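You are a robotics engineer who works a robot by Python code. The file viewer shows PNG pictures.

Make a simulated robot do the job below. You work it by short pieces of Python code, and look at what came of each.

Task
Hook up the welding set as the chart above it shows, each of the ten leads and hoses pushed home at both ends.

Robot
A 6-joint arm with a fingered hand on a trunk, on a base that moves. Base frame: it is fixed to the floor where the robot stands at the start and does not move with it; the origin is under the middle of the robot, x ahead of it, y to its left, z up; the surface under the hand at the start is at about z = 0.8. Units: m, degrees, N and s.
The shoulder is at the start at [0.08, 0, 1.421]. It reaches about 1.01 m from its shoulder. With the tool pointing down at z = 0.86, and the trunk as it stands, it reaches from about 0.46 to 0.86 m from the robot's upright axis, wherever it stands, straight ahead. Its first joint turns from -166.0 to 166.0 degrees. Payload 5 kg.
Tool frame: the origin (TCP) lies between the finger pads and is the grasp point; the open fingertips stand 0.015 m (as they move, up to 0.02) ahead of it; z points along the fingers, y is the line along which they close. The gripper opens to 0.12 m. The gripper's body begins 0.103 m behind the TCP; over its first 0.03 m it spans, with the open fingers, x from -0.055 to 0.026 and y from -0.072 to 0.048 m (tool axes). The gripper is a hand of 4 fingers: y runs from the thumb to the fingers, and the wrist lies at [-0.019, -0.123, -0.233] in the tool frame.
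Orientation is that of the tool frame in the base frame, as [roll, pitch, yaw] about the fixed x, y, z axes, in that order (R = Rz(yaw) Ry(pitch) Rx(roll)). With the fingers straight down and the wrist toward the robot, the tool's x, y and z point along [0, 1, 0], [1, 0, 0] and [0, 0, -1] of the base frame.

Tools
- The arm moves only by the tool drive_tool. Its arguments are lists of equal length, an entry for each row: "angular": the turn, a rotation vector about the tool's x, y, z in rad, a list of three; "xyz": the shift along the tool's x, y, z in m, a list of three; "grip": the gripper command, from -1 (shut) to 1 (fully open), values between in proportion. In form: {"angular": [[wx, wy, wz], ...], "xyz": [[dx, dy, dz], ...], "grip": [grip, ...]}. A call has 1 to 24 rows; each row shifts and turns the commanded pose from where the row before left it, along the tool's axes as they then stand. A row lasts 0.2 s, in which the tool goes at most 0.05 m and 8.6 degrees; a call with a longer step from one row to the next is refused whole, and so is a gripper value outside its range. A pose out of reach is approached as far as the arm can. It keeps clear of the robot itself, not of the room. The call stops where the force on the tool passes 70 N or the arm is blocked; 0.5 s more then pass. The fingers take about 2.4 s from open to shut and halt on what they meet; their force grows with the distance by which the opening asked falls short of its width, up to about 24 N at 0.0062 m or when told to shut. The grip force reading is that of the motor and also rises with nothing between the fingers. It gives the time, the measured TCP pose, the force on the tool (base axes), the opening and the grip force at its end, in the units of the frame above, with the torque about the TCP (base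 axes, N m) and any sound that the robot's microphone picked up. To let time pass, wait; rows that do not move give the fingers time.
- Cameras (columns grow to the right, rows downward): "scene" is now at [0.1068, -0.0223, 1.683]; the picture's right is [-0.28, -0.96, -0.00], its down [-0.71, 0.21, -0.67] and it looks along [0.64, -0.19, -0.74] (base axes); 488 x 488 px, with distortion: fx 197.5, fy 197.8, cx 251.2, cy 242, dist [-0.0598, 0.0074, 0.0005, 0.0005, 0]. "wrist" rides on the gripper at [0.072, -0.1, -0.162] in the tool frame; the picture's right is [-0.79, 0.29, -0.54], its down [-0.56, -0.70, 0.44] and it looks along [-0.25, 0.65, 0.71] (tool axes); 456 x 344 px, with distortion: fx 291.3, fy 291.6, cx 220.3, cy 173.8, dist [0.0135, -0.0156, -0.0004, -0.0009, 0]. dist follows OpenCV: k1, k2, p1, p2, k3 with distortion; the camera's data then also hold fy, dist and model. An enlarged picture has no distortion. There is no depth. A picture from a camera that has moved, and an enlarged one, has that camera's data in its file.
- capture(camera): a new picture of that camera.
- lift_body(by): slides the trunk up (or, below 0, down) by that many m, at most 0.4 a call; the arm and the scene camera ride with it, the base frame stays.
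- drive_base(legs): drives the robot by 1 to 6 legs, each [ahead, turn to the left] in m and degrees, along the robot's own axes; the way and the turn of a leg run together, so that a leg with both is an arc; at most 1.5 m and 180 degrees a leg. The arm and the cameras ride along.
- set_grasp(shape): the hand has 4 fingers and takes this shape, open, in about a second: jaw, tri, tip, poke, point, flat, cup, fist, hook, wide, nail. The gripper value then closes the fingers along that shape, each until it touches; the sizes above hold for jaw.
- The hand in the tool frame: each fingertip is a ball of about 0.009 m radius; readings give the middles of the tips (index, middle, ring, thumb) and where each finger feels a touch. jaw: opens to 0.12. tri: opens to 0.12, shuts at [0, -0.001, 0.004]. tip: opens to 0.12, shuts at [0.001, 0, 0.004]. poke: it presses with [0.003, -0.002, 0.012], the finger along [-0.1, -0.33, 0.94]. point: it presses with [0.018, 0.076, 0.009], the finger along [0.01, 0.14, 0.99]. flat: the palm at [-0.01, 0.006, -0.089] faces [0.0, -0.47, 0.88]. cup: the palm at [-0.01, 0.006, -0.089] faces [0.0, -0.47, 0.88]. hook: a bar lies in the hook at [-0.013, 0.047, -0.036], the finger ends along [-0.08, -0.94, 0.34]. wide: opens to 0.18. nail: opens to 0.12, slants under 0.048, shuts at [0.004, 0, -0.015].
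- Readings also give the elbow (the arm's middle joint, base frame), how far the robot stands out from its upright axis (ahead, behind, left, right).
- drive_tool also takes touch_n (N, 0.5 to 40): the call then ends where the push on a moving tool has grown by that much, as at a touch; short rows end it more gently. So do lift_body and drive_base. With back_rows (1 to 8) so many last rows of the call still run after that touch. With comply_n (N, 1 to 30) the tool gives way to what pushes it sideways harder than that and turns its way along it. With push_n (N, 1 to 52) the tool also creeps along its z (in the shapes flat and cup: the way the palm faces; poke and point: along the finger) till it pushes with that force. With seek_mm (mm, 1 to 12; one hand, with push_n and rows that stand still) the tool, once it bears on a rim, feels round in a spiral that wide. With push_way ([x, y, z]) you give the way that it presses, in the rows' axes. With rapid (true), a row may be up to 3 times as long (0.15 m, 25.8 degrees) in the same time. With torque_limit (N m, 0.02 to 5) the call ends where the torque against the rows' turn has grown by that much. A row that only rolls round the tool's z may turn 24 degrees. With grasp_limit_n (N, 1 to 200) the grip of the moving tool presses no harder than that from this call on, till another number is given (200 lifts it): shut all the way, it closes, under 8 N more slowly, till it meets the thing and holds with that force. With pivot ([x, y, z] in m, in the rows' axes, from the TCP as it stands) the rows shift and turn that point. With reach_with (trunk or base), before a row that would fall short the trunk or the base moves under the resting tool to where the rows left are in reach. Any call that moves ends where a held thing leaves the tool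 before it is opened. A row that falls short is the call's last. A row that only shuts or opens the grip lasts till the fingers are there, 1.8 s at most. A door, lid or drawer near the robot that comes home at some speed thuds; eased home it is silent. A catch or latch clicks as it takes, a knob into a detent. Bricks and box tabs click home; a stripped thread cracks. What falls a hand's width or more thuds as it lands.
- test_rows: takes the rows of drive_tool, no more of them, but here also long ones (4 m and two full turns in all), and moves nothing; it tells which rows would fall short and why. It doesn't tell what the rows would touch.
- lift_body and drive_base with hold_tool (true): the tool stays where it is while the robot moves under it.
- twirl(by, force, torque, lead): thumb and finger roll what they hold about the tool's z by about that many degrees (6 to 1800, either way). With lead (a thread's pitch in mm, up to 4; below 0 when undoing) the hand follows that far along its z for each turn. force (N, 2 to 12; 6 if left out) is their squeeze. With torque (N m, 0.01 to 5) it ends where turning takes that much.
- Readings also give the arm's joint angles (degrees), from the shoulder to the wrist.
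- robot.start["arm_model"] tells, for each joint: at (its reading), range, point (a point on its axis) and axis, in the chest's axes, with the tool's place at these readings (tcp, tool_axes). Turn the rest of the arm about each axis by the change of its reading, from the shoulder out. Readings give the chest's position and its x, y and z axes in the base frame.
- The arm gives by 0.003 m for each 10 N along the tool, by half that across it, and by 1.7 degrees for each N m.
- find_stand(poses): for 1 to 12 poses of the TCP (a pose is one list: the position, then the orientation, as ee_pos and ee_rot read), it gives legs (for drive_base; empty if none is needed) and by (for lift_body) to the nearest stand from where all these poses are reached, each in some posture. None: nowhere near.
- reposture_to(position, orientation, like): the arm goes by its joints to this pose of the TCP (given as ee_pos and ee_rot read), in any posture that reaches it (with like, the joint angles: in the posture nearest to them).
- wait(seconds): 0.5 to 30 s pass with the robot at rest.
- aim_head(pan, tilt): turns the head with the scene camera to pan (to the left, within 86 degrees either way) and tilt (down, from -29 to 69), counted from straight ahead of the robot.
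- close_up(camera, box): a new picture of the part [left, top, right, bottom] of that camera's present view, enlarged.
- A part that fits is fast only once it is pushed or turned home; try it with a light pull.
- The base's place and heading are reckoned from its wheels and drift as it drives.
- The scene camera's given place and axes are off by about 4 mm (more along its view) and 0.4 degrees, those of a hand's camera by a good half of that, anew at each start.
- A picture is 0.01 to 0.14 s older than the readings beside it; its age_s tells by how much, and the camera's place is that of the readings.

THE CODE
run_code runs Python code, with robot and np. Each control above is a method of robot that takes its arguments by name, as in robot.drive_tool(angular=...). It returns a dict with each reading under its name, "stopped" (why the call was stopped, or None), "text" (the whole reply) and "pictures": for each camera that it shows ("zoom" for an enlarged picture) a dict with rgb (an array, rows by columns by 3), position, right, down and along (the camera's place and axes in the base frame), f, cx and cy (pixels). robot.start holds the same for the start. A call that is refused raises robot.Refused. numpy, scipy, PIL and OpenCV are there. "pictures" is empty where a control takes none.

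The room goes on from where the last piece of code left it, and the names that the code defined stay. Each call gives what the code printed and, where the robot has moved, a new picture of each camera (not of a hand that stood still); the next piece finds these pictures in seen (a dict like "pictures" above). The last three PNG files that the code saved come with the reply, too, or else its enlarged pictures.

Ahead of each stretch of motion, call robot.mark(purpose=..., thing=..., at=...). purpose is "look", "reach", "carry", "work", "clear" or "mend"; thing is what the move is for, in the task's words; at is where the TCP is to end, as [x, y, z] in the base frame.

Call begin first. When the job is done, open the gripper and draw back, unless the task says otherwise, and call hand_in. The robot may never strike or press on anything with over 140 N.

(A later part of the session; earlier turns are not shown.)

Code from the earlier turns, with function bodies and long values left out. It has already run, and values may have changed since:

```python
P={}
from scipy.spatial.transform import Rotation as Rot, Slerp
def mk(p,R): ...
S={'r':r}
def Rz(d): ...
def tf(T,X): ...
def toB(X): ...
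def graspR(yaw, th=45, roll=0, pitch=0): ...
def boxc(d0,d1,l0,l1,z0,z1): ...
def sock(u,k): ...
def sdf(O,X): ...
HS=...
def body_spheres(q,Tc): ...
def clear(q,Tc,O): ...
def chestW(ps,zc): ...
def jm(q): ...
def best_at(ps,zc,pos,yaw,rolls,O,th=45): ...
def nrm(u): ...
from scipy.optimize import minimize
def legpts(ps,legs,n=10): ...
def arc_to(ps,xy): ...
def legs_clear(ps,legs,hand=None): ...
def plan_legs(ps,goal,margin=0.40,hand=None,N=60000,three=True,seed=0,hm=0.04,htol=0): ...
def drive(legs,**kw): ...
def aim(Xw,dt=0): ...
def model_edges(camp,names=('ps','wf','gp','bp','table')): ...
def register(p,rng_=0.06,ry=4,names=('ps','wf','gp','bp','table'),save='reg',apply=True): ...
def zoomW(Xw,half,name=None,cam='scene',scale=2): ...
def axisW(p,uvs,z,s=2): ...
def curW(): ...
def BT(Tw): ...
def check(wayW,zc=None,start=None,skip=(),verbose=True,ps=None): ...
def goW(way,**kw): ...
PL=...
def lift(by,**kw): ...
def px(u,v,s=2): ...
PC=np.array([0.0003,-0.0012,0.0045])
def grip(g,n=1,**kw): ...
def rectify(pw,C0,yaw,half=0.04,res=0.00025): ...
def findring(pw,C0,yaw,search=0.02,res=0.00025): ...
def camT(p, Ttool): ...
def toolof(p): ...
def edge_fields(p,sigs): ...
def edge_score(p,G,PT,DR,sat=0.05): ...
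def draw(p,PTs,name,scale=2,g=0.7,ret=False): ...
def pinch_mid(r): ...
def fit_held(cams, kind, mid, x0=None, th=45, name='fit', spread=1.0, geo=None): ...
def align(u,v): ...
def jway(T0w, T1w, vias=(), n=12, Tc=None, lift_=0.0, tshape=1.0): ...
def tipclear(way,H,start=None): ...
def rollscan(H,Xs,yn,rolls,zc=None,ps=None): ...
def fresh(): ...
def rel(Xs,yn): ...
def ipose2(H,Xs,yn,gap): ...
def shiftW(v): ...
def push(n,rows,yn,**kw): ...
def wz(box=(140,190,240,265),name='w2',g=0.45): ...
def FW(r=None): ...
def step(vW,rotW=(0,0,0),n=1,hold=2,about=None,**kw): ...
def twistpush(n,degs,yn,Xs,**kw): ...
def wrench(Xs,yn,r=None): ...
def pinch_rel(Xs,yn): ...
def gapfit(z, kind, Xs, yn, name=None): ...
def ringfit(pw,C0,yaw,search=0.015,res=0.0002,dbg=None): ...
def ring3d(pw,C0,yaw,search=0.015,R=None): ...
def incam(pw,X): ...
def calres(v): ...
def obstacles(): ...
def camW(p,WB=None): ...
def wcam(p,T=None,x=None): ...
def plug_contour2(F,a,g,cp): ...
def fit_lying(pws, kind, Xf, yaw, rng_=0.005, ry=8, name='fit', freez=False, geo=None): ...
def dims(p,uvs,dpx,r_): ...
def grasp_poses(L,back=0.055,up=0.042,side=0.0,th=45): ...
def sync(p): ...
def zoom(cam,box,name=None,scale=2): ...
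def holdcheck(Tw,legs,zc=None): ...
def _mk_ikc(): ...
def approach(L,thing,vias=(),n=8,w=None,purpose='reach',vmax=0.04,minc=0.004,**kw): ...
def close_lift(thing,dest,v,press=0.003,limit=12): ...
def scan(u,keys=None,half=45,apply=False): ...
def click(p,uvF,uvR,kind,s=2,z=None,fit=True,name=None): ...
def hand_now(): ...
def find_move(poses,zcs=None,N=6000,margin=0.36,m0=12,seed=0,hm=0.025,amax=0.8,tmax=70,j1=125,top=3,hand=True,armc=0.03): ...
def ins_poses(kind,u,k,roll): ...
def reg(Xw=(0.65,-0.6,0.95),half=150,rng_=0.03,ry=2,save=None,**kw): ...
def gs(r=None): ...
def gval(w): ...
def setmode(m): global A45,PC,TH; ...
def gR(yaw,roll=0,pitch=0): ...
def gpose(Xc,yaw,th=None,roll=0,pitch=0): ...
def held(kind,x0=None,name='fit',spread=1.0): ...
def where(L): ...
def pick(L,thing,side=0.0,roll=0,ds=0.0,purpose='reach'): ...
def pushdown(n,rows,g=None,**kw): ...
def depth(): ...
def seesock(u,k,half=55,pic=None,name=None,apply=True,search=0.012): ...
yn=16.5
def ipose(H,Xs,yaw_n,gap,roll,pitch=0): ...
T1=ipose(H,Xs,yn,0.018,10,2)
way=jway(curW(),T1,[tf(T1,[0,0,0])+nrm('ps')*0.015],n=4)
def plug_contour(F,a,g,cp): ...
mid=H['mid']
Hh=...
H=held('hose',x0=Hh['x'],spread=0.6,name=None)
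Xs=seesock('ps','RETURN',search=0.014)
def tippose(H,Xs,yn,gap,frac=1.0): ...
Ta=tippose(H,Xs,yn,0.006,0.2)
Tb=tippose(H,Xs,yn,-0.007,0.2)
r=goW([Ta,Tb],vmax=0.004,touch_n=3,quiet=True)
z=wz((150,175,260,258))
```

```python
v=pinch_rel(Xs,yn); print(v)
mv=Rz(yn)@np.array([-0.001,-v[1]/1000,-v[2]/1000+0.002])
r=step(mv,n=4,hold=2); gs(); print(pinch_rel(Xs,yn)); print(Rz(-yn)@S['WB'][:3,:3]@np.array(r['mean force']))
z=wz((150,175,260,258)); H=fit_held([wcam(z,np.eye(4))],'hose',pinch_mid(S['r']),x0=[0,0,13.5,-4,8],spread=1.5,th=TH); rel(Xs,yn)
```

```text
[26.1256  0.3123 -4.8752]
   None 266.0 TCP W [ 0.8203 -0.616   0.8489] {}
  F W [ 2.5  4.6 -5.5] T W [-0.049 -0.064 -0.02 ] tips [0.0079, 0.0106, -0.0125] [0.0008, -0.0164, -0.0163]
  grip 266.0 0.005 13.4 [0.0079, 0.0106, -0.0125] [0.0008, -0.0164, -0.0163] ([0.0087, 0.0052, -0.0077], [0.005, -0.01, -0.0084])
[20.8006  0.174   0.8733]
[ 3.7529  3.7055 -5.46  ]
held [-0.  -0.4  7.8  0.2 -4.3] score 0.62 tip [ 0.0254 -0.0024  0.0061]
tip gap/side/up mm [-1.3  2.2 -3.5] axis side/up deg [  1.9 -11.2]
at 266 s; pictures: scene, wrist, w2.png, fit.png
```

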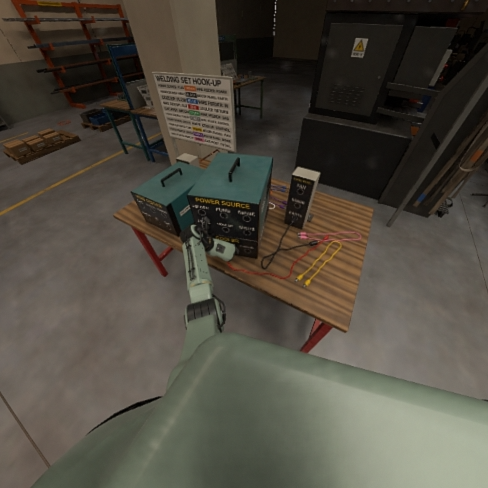

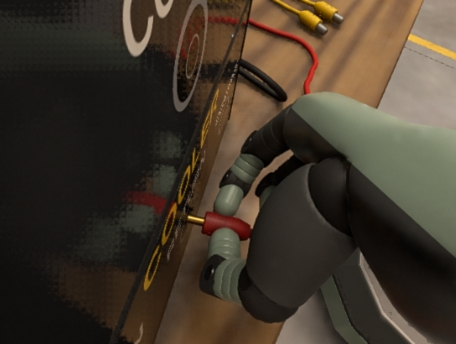

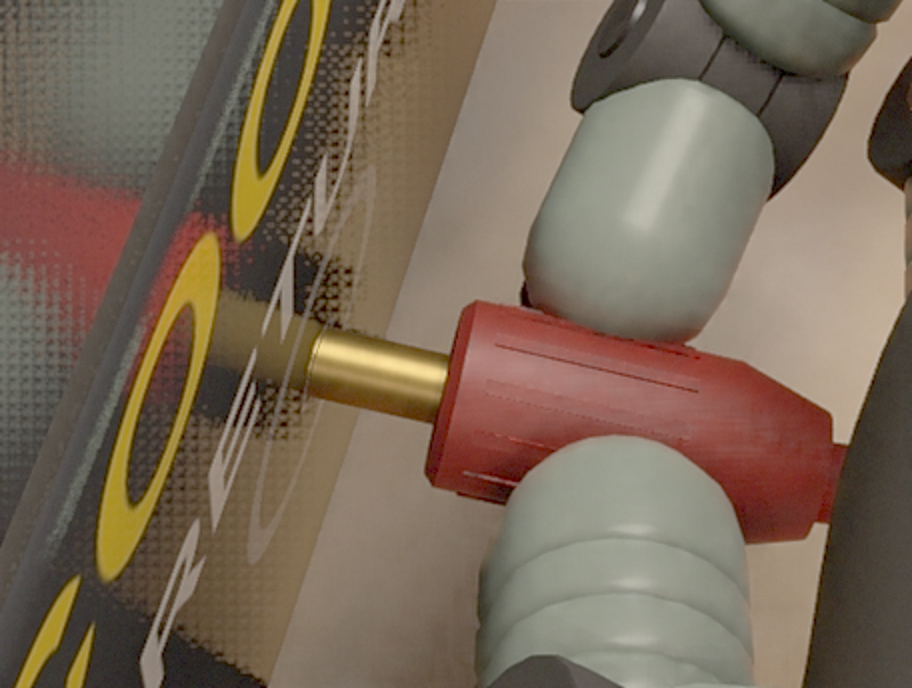

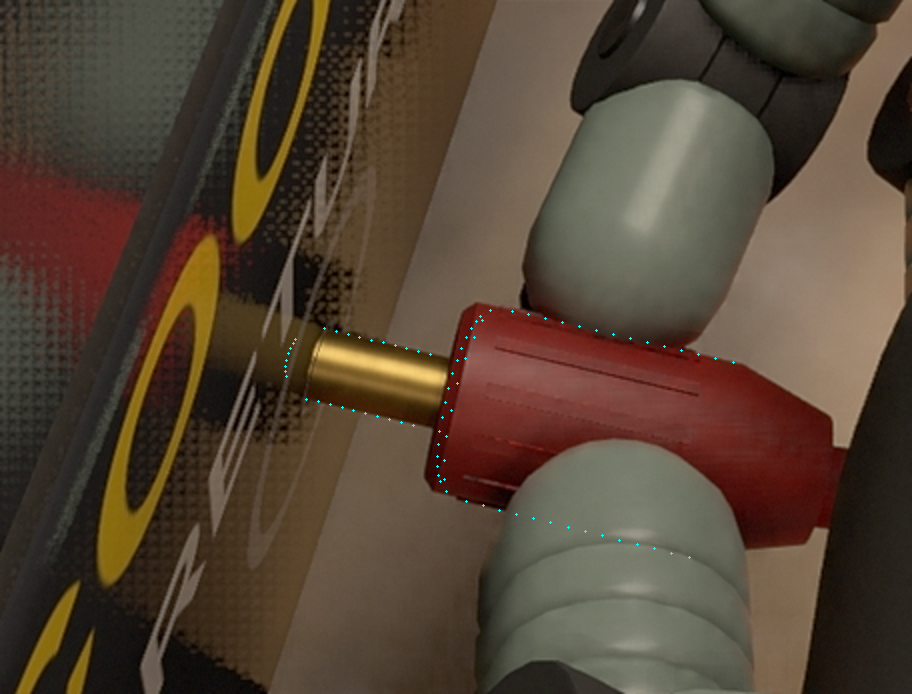

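```python
def st(Xs,yn):
    F,M=wrench(Xs,yn); print('  F(out,side,up)',F.round(1),'M',M.round(3),'pinch',pinch_rel(Xs,yn).round(1),'camgap %.3f'%((tf(curW(),HS[12,:3])-Xs)@Rz(yn)[:,0]),'heard',S['r'].get('heard'))
st(Xs,yn)
T=curW(); ax=Rz(yn)[:,1]
r=step(Rz(yn)@np.array([-0.003,0.0015,-0.002]),n=2,hold=2,touch_n=14); st(Xs,yn); gs()
z=wz((150,175,260,258))
```

```text
F(out,side,up) [ 3.8  3.7 -5.5] M [-0.043  0.051  0.063] pinch [21.5  1.5  1.4] camgap 0.023 heard None
   None 267.0 TCP W [ 0.8183 -0.6177  0.8488] {}
  F W [ 5.5  4.8 -3.1] T W [-0.045  0.003 -0.03 ] tips [0.0079, 0.0106, -0.0125] [0.0008, -0.0164, -0.0163]
  F(out,side,up) [ 6.6  3.1 -3.1] M [-0.011  0.017  0.038] pinch [18.8 -1.2  1. ] camgap 0.021 heard None
  grip 267.0 0.0054 14.2 [0.0079, 0.0106, -0.0125] [0.0008, -0.0164, -0.0163] ([0.008, 0.0049, -0.0072], [0.0051, -0.0103, -0.0095])
at 267 s; pictures: scene, wrist, w2.png
```

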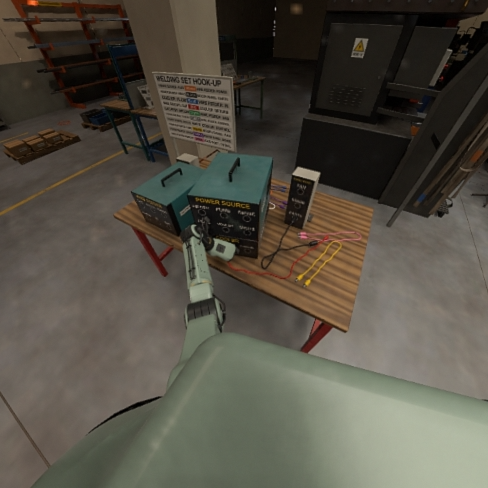

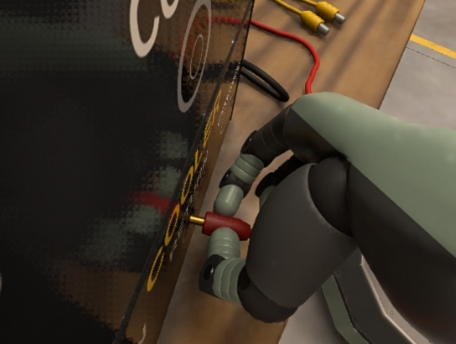

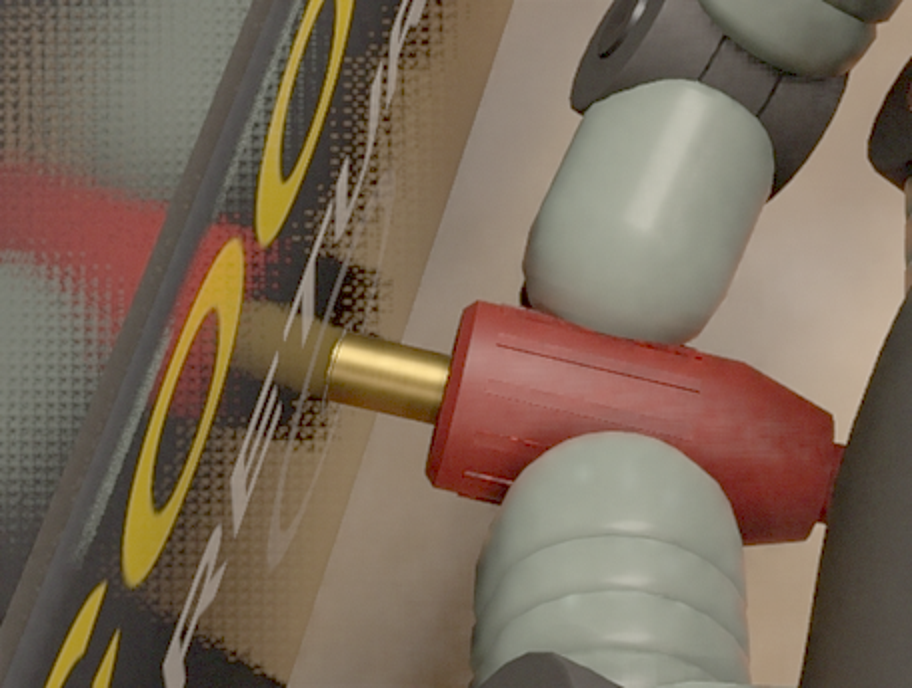

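```python
robot.mark(purpose='work',thing='red hose into COOLER: RETURN',at=toB(Xs+nrm('ps')*0.02).tolist())
R=curW()[:3,:3]; S['grip']=gval(0.022)
r=robot.drive_tool(angular=[[0,0,0]]*2,xyz=[(R.T@Rz(yn)@[0.003,0.0015,-0.0015]).tolist(),[0,0,0]],grip=[S['grip']]*2); S['r']=r; gs()
def axis_pose(Xs,yn,s,roll,th=None,up=0.0):
    R=graspR(yn+180,TH if th is None else th,roll); return mk(Xs+Rz(yn)[:,0]*s+[0,0,up]-R@PC,R)
T=axis_pose(Xs,yn,0.010+0.018,10,35,-0.001)
r=goW(T,vmax=0.006,wmax=4,quiet=True); gs(); st(Xs,yn)
z=wz((130,160,270,266))
```

```text
grip 268.0 0.0097 0.1 [0.0073, 0.012, -0.013] [0.001, -0.0191, -0.0159] None
  grip 269.4 0.0236 0.2 [0.0047, 0.0216, -0.0155] [0.0033, -0.0209, -0.0162] None
  F(out,side,up) [-0.8 -1.   1.7] M [-0.011 -0.082 -0.032] pinch [27.3  4.9 -3. ] camgap 0.057 heard None
at 269 s; pictures: scene, wrist, w2.png
```

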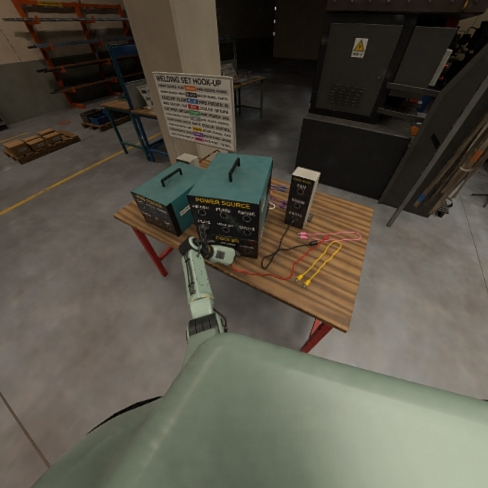

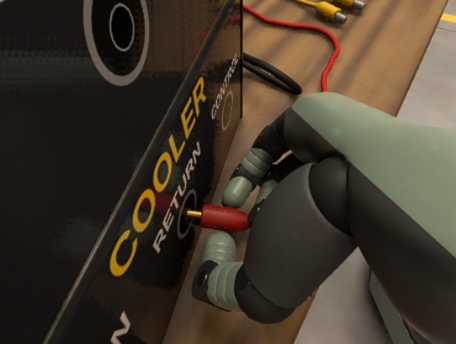

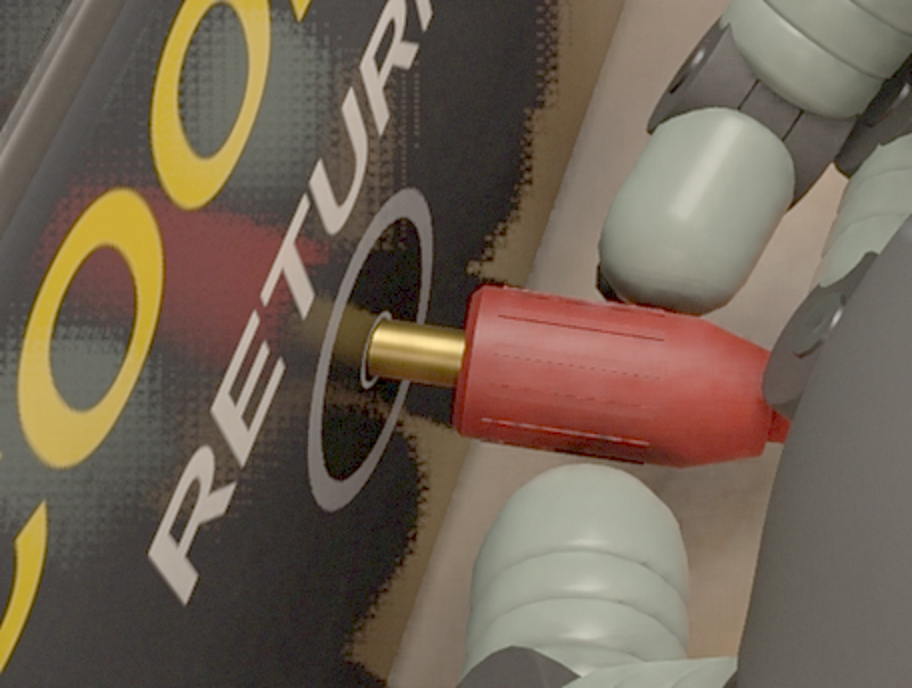

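```python
r=grip(-1,n=2,grasp_limit_n=20); gs(); st(Xs,yn)
z=wz((130,160,270,266),'w1'); Xs2=seesock('ps','RETURN',pic=z)
v=pinch_rel(Xs,yn); print(v)
r=step(Rz(yn)@np.array([-0.002,-v[1]/1000,-v[2]/1000]),n=2,hold=2); st(Xs,yn); gs()
z=wz((130,160,270,266))
```

```text
stopped: None | time_s: 271.0 | ee_pos: [1.2033, -0.1447, 0.8411] | force: [1.5, 0.1, 0.1] | grip_width: 0.0108 | gripper_force: 19.9 | fingertips: [[0.0047, 0.013, -0.0149], [-0.0108, -0.0038, -0.0646], [-0.0324, -0.0072, -0.073], [0.0031, -0.0175, -0.0182]] | touch: [[0.0043, 0.0072, -0.0158], None, None, [0.0022, -0.0096, -0.0161]]
  grip 271.0 0.0108 19.9 [0.0047, 0.013, -0.0149] [0.0031, -0.0175, -0.0182] ([0.0043, 0.0072, -0.0158], [0.0022, -0.0096, -0.0161])
  F(out,side,up) [ 0.4 -0.2  1.1] M [-0.02  -0.053 -0.003] pinch [28.4  1.6 -2.5] camgap 0.057 heard None
ring ps RETURN [ 0.7977 -0.6241  0.8577] off model (out,side,up) mm [ 0.9  6.8 -1.1] n 84 res 0.025
[28.2576  1.1205 -2.4474]
   None 271.9 TCP W [ 0.8186 -0.619   0.8413] {}
  F W [ 3.7  3.1 -1. ] T W [-0.015  0.037  0.01 ] tips [0.0047, 0.013, -0.0149] [0.0031, -0.0175, -0.0182]
  F(out,side,up) [ 4.4  2.  -1. ] M [ 0.031 -0.014  0.059] pinch [26.9 -0.6 -1.9] camgap 0.056 heard None
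  grip 271.9 0.0108 19.3 [0.0047, 0.013, -0.0149] [0.0031, -0.0175, -0.0182] ([0.0045, 0.007, -0.016], [0.0036, -0.0102, -0.0155])
at 272 s; pictures: scene, wrist, w1.png, w2.png
```

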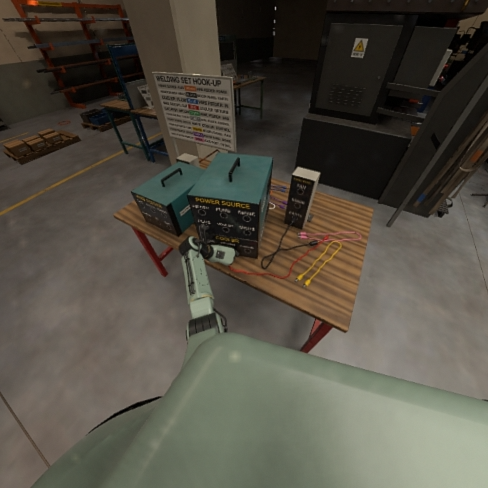

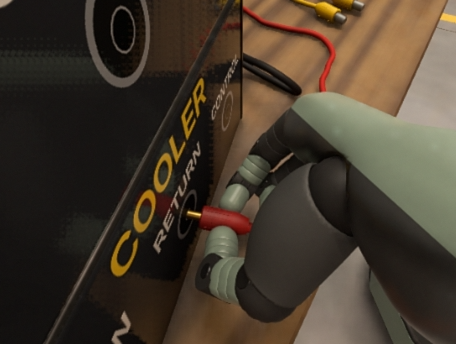

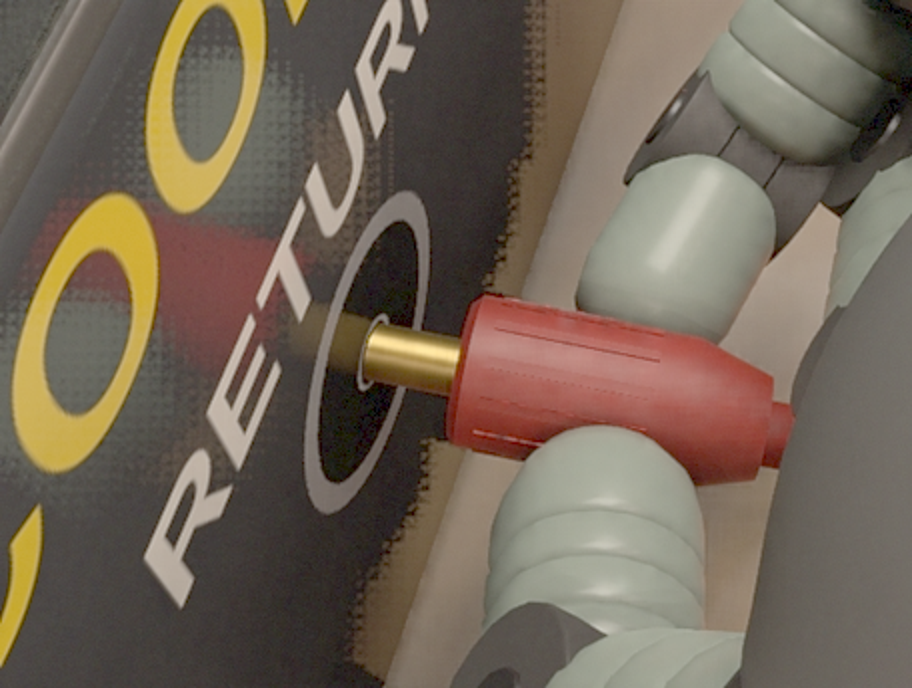

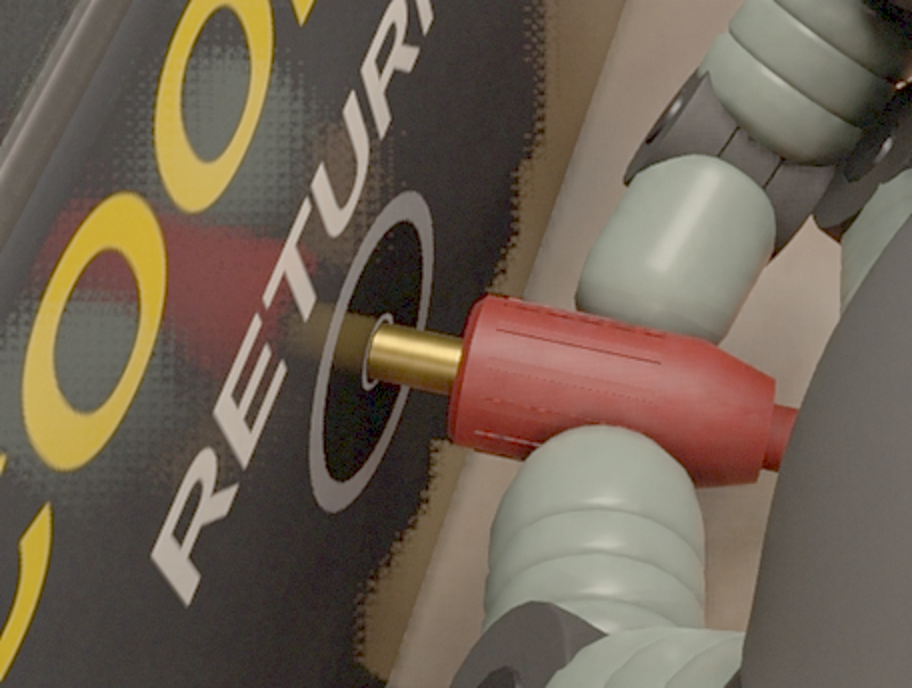

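```python
r=twistpush(18,[0,0,-4,-4,4,4,4,-4,0],yn,Xs,comply_n=2,grasp_limit_n=24); st(Xs,yn); gs()
z=wz((130,160,270,266))
```

```text
None 274.0 TCP W [ 0.8138 -0.6173  0.8411] {}
  F W [15.8  7.3 -0.4] T W [-0.13  0.13 -0.22] tips [0.013, 0.012, -0.015] [0.0002, -0.0161, -0.0186]
  F(out,side,up) [17.2  2.5 -0.4] M [-0.045 -0.131 -0.2  ] pinch [18.7  2.2 -2.1] camgap 0.049 heard None
  grip 274.0 0.0102 23.6 [0.013, 0.012, -0.015] [0.0002, -0.0161, -0.0186] ([0.0142, 0.0054, -0.0102], [0.0004, -0.009, -0.0166])
at 274 s; pictures: scene, wrist, w2.png
```

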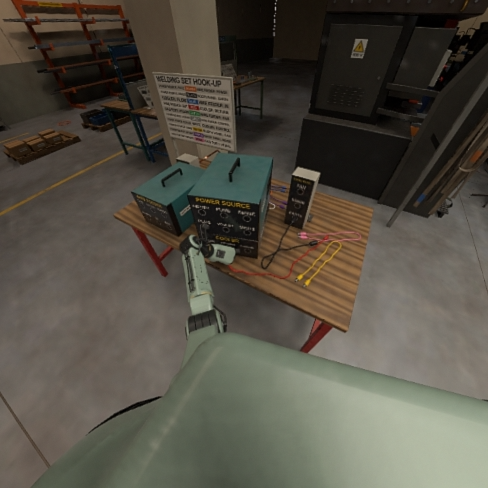

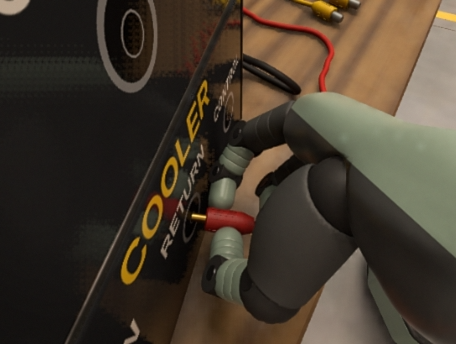

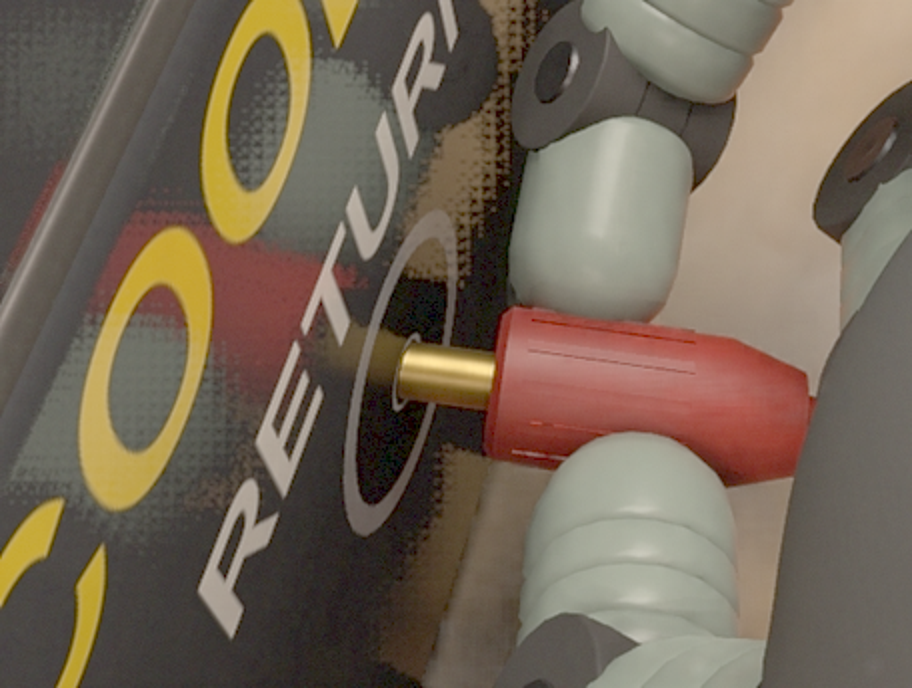

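```python
robot.mark(purpose='mend',thing='red plug cocked in COOLER: RETURN',at=toB(Xs+nrm('ps')*0.028).tolist())
r=step(Rz(yn)@np.array([0.009,0,0]),n=2,hold=1); st(Xs,yn)
r=grip(gval(0.020))
r=goW(axis_pose(Xs,yn,0.010+0.017,10,32,0.0),vmax=0.005,wmax=3,quiet=True)
r=grip(-1,n=2,grasp_limit_n=12); gs(); st(Xs,yn)
def insock(kind,Xs,yn,name='fit',gap0=0.01,box=None):
    # ring's middle from this very picture, then the plug's tilt and gap with its axis through the hole
    z=zoomW(Xs+Rz(yn)[:,0]*0.015,60,'w1',cam='wrist',scale=0); pw=camW(z); o=ring3d(pw,Xs,yn,0.006); X=Xs if o is None else o['P']
    if o is not None and np.linalg.norm(X-Xs)>0.003: X=o['X']
    g=PL[kind]; Rn=Rz(yn); k=z['f']/np.linalg.norm(pw['position']-X); G=edge_fields(z,[k*0.0005,max(0.8,k*0.0002)])
    def pose(x):
        b=Rn@np.array([1,np.tan(np.radians(x[1])),np.tan(np.radians(x[2]))]); b/=np.linalg.norm(b); return X+(Rn@np.r_[0,x[3:5]]+b*x[0])/1000,-b
    def cont(x):
        F,a=pose(x); PT,DR,_=plug_contour(F,a,g,pw['position']); ok=(PT-X)@Rn[:,0]>0.0005; ok[64:72]=False; return PT,DR,ok
    def cost(x,lv):
        PT,DR,ok=cont(x); s=edge_score(pw,G[lv],PT,DR); w=np.ones(len(s)); w[28:48]=0.4; return -(s*w*ok).sum()/w.sum()+0.02*(x[3]**2+x[4]**2)
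    rs=np.random.default_rng(0); X0=np.c_[rs.uniform(0,g['pin']*1000,700),rs.normal(0,4,(700,2)),np.zeros((700,2))]; out=[]
    for x in X0[np.argsort([cost(x,0) for x in X0])[:5]]:
        for lv,s_ in ((0,1),(1,0.4)):
            rr=minimize(cost,x,args=(lv,),method='Nelder-Mead',options=dict(initial_simplex=np.vstack([x,x+np.diag([.7,2,2,.3,.3])*s_]),xatol=.03,fatol=2e-4,maxfev=400)); x=rr.x
        out.append((rr.fun,x))
    f,x=min(out,key=lambda t:t[0]); print('in socket: gap %.1f mm, tail side %.1f up %.1f deg'%tuple(x[:3]),'score %.2f'%-f,'ring',X)
    if name: PT,DR,ok=cont(x); draw(pw,[PT[ok]],name,g=0.5)
    return x,X
xi,Xr=insock('hose',Xs,yn)
```

```text
None 274.8 TCP W [ 0.816  -0.6186  0.8425] {}
  F W [-0.   0.9 -2.6] T W [ 0.007 -0.095 -0.13 ] tips [0.0131, 0.0116, -0.0135] [0.0, -0.0154, -0.0168]
  F(out,side,up) [ 0.2  0.8 -2.6] M [-0.005 -0.047 -0.114] pinch [19.5  0.2 -1.6] camgap 0.051 heard None
stopped: None | time_s: 276.1 | ee_pos: [1.2002, -0.1454, 0.8434] | force: [-0.9, 1.1, 0.3] | grip_width: 0.0212 | gripper_force: 0.1 | fingertips: [[0.0034, 0.0201, -0.0134], [-0.0106, -0.0041, -0.0552], [-0.0331, -0.0076, -0.0628], [0.0036, -0.0208, -0.0161]] | touch: None
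stopped: None | time_s: 278.3 | ee_pos: [1.2049, -0.1463, 0.8418] | force: [1.7, 1.6, 0.8] | grip_width: 0.0108 | gripper_force: 11.9 | fingertips: [[0.0044, 0.0132, -0.0143], [-0.0108, -0.0042, -0.0664], [-0.033, -0.0076, -0.0736], [0.0028, -0.0168, -0.0177]] | touch: [[0.0052, 0.0075, -0.016], None, None, [0.0024, -0.0098, -0.0164]]
  grip 278.3 0.0108 11.9 [0.0044, 0.0132, -0.0143] [0.0028, -0.0168, -0.0177] ([0.0052, 0.0075, -0.016], [0.0024, -0.0098, -0.0164])
  F(out,side,up) [-0.   0.9  0.3] M [-0.007  0.01   0.041] pinch [29.   0.4 -1. ] camgap 0.050 heard None
in socket: gap 9.8 mm, tail side 3.8 up -5.6 deg score 0.61 ring [ 0.7985 -0.6241  0.8573]
at 278 s; pictures: scene, wrist, fit.png
```

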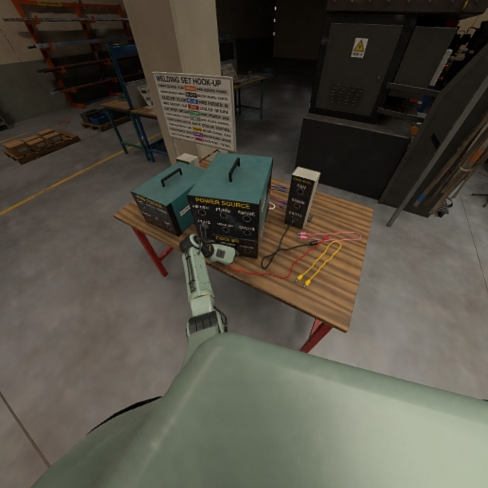

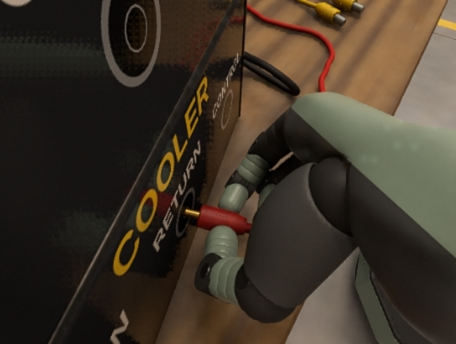

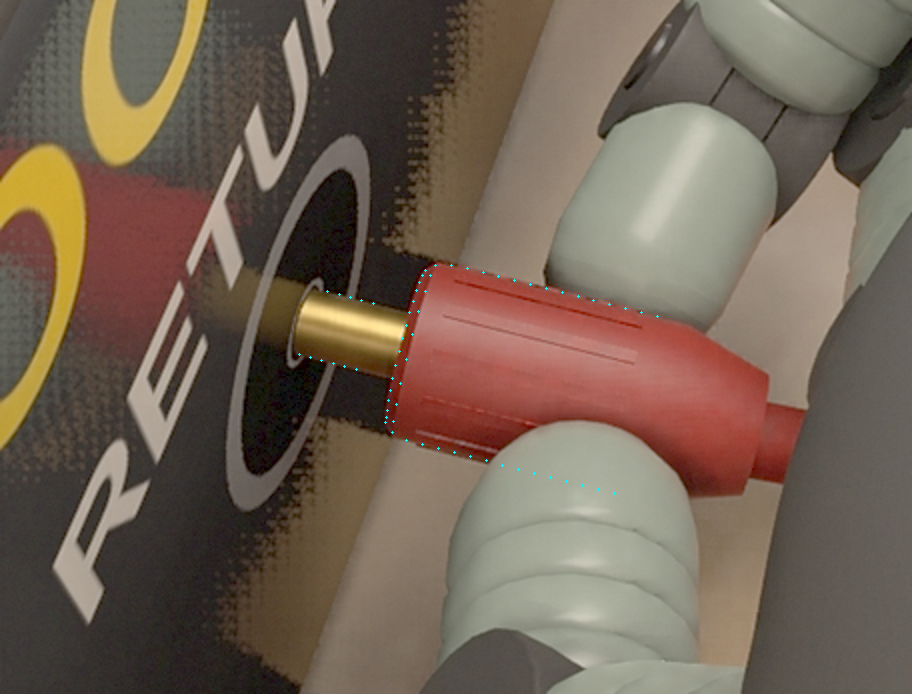

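```python
import inspect
import time
st(Xs,yn)
```

```text
  F(out,side,up) [-0.   0.9  0.3] M [-0.007  0.01   0.042] pinch [29.9  0.4 -1.5] camgap 0.051 heard None
at 278 s; pictures: none, as the robot has not moved
```

```python
x,Xr=insock('hose',Xs,yn)
z=zoom('wrist',[0,0,456,344],'w2',scale=2)
z=zoomW(Xs,40,'s1',cam='scene')
gs()
```

```text
in socket: gap 9.7 mm, tail side 3.7 up -5.7 deg score 0.60 ring [ 0.7985 -0.6241  0.8573]
  grip 278.3 0.0108 11.9 [0.0044, 0.0132, -0.0143] [0.0028, -0.0168, -0.0177] ([0.0052, 0.0075, -0.016], [0.0024, -0.0098, -0.0164])
at 278 s; pictures: fit.png, w2.png, s1.png
```

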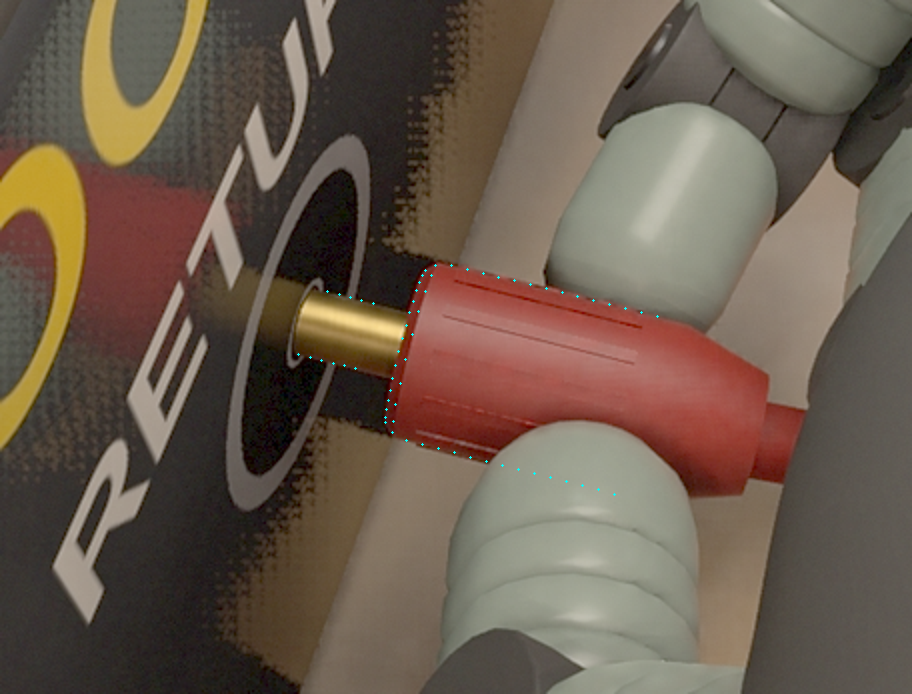

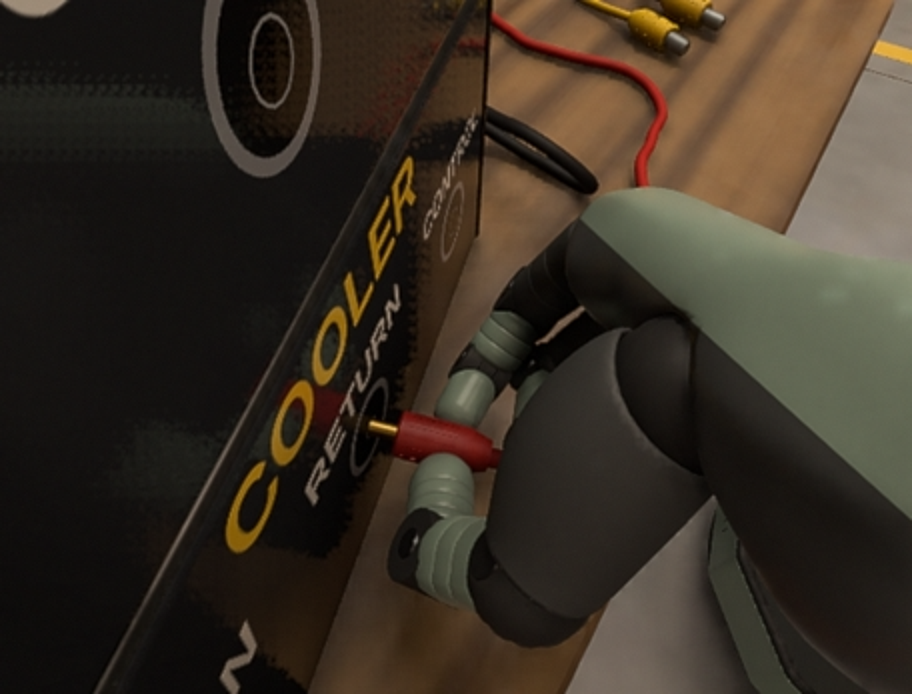

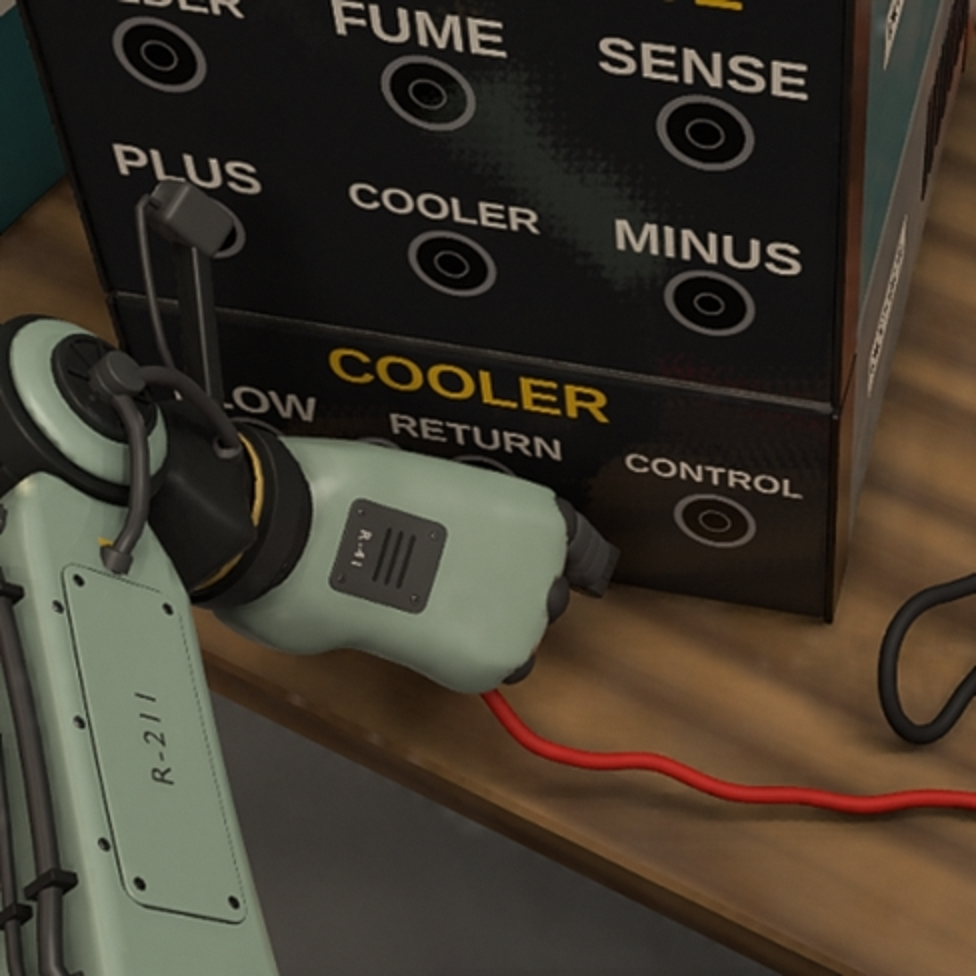

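```python
Xs=Xr.copy()
robot.mark(purpose='work',thing='red hose plug into COOLER RETURN',at=toB(curW()[:3,3]-Rz(yn)[:,0]*0.01).tolist())
def tailrot(x,yn):
    b=Rz(yn)@np.array([1,np.tan(np.radians(x[1])),np.tan(np.radians(x[2]))]); b/=np.linalg.norm(b)
    return np.degrees(Rot.from_matrix(align(b,Rz(yn)[:,0])).as_rotvec())
rv=tailrot(x,yn); print(rv)
r=step([0,0,0],rv,n=2,hold=2,about=tf(np.linalg.inv(curW()),Xs))
st(Xs,yn)
x,Xr=insock('hose',Xs,yn); gs()
```

```text
[ 1.6229 -5.4789 -3.6535]
   None 279.4 TCP W [ 0.8233 -0.6189  0.8439] {}
  F W [ 1.5  2.6 -0.2] T W [-0.009 -0.004  0.03 ] tips [0.0056, 0.0135, -0.0145] [0.0028, -0.0168, -0.0177]
  F(out,side,up) [ 2.1  2.1 -0.2] M [ 0.018 -0.023  0.087] pinch [28.7 -1.4  2.8] camgap 0.028 heard None
in socket: gap 9.5 mm, tail side -1.0 up 0.5 deg score 0.61 ring [ 0.7987 -0.623   0.858 ]
  grip 279.4 0.0107 11.6 [0.0056, 0.0135, -0.0145] [0.0028, -0.0168, -0.0177] ([0.0055, 0.007, -0.016], [0.0029, -0.0107, -0.0158])
at 279 s; pictures: scene, wrist, fit.png
```

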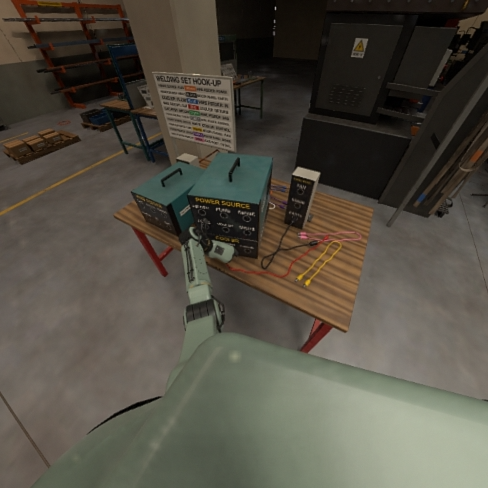

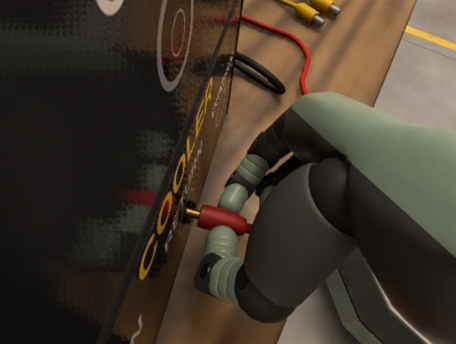

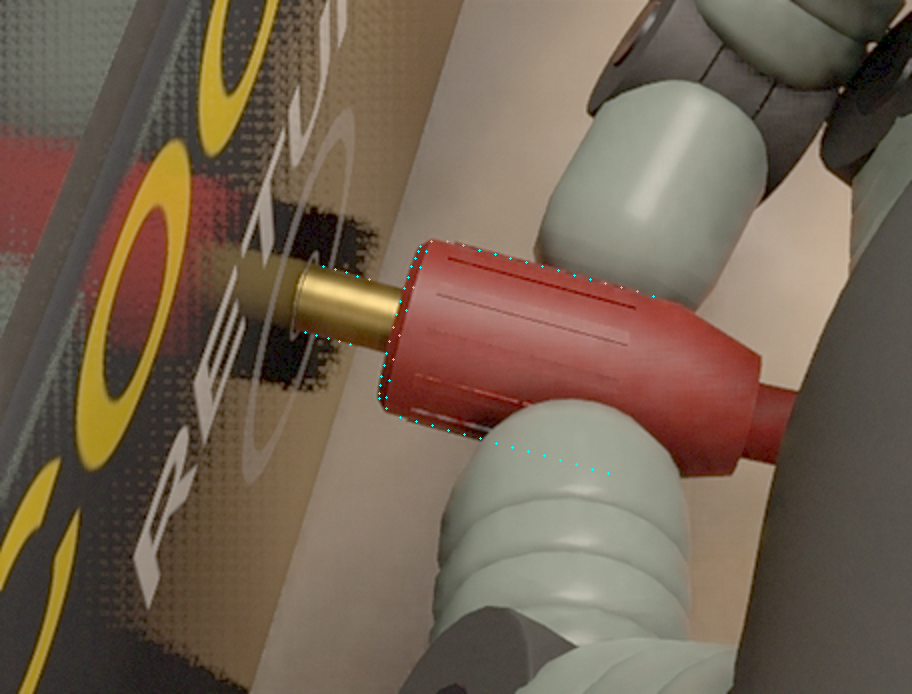

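```python
n_=Rz(yn)[:,0]
r=step(-n_*0.005,n=2,hold=2)
st(Xs,yn)
x,Xr=insock('hose',Xs,yn); gs()
```

```text
None 280.3 TCP W [ 0.8201 -0.6213  0.843 ] {}
  F W [ 5.   3.7 -0.8] T W [-0.062  0.071  0.01 ] tips [0.0056, 0.0135, -0.0145] [0.0028, -0.0168, -0.0177]
  F(out,side,up) [ 5.8  2.1 -0.8] M [-0.007  0.021  0.076] pinch [24.8 -2.1  1.8] camgap 0.024 heard None
in socket: gap 6.8 mm, tail side 0.6 up -2.0 deg score 0.59 ring [ 0.7986 -0.623   0.8583]
  grip 280.3 0.0108 11.8 [0.0056, 0.0135, -0.0145] [0.0028, -0.0168, -0.0177] ([0.0055, 0.0072, -0.0152], [0.0032, -0.0095, -0.0164])
at 280 s; pictures: scene, wrist, fit.png
```

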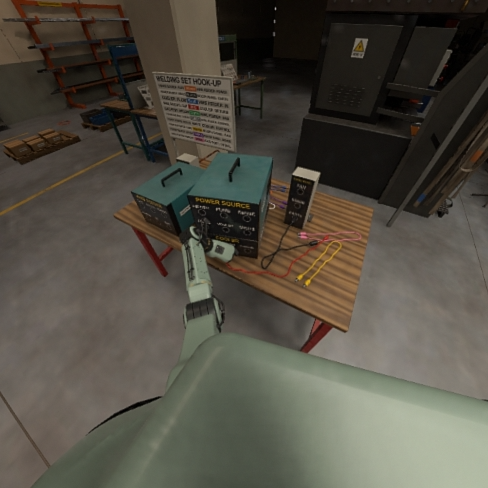

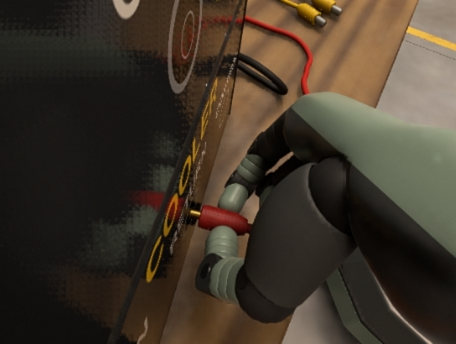

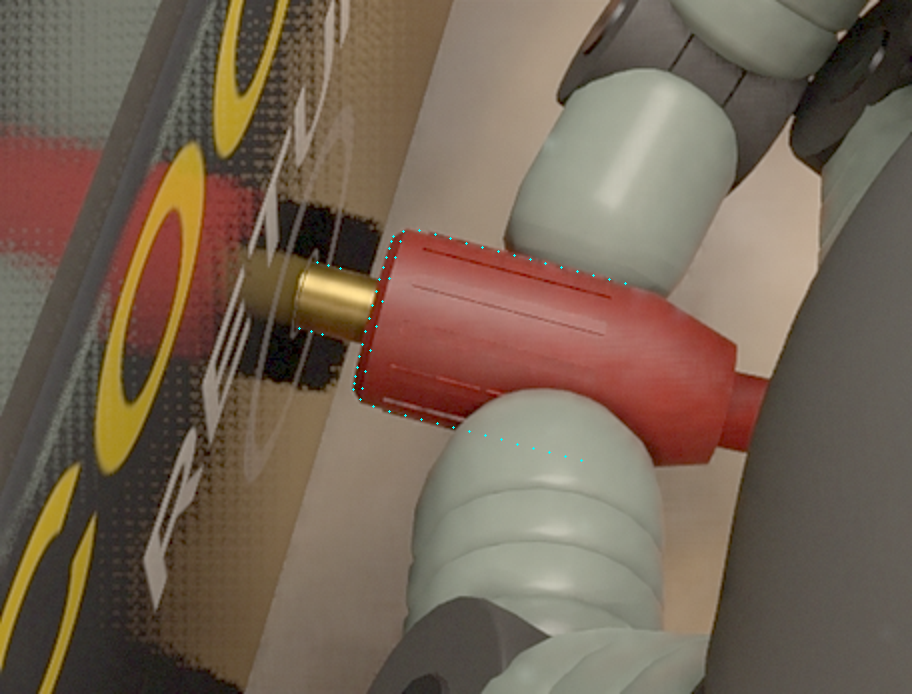

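```python
sd=Rz(yn)[:,1]
r=step(-n_*0.006+sd*0.001+[0,0,0.0005],n=2,hold=2)
st(Xs,yn)
x,Xr=insock('hose',Xs,yn); gs()
```

```text
None 281.2 TCP W [ 0.8166 -0.6209  0.844 ] {}
  F W [11.6  4.2  0.5] T W [-0.068  0.188 -0.03 ] tips [0.0056, 0.0135, -0.0145] [0.0013, -0.0174, -0.0185]
  F(out,side,up) [12.3  0.8  0.5] M [-0.003  0.027  0.01 ] pinch [22.4 -0.8  2.8] camgap 0.021 heard None
in socket: gap 5.5 mm, tail side 0.4 up 1.4 deg score 0.53 ring [ 0.7991 -0.623   0.8575]
  grip 281.2 0.0113 12.1 [0.0056, 0.0135, -0.0145] [0.0013, -0.0174, -0.0185] ([0.005, 0.0067, -0.0155], [0.0021, -0.009, -0.0169])
at 281 s; pictures: scene, wrist, fit.png
```

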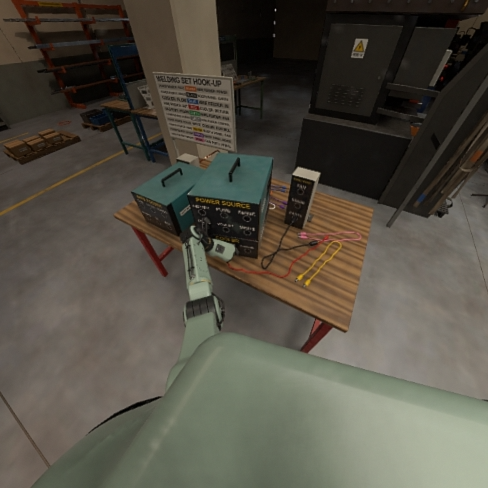

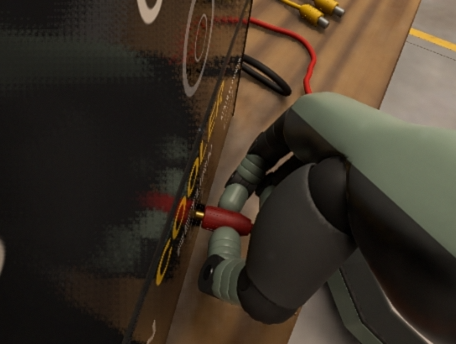

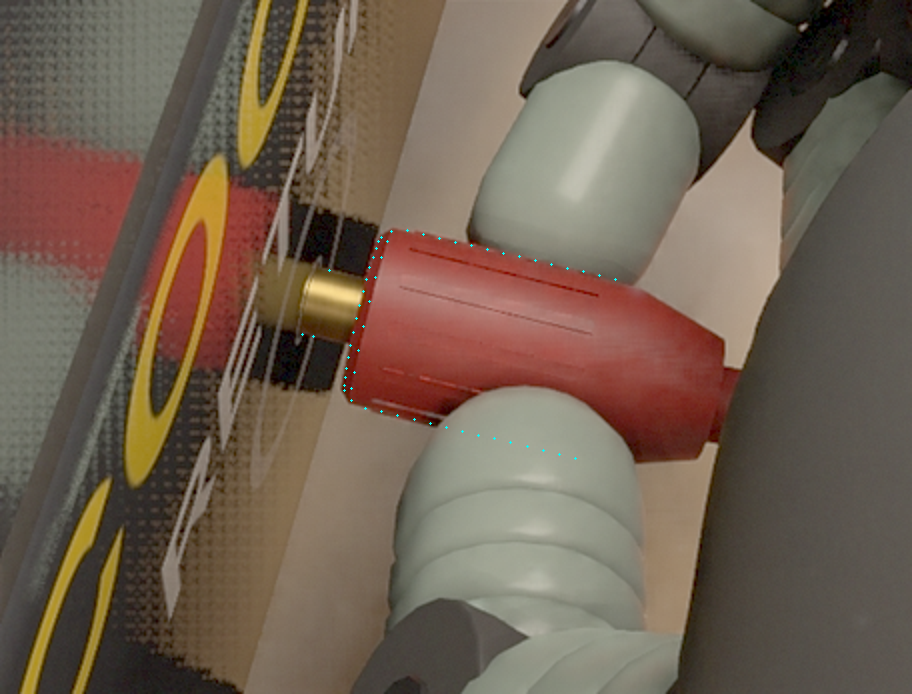

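```python
Tw=curW(); pm=pinch_mid(S['r'])
r=step(n_*0.001,Tw[:3,1]*5,n=2,hold=1,about=pm)
st(Xs,yn)
r=grip(-1,2,grasp_limit_n=24)
st(Xs,yn)
x,Xr=insock('hose',Xs,yn); gs()
```

```text
None 282.0 TCP W [ 0.8145 -0.6203  0.8448] {}
  F W [ 9.3  3.7 -1.4] T W [-0.039  0.092 -0.01 ] tips [0.0056, 0.0135, -0.0145] [0.0013, -0.0174, -0.0185]
  F(out,side,up) [10.   0.9 -1.4] M [ 0.001 -0.002  0.013] pinch [22.3  0.3  3.6] camgap 0.033 heard None
stopped: None | time_s: 282.6 | ee_pos: [1.1978, -0.1459, 0.8449] | force: [10.6, -0.4, -0.9] | grip_width: 0.01 | gripper_force: 24.0 | fingertips: [[0.0056, 0.0126, -0.0141], [-0.011, -0.0032, -0.0691], [-0.034, -0.0044, -0.0775], [0.0019, -0.0158, -0.0178]] | touch: [[0.005, 0.0071, -0.0165], None, None, [0.0004, -0.0086, -0.017]]
  F(out,side,up) [10.   0.2 -1. ] M [ 0.028 -0.054  0.022] pinch [22.6  0.6  3.3] camgap 0.033 heard None
in socket: gap 4.6 mm, tail side 1.2 up -1.9 deg score 0.54 ring [ 0.7992 -0.622   0.858 ]
  grip 282.6 0.01 24.0 [0.0056, 0.0126, -0.0141] [0.0019, -0.0158, -0.0178] ([0.005, 0.0071, -0.0165], [0.0004, -0.0086, -0.017])
at 283 s; pictures: scene, wrist, fit.png
```

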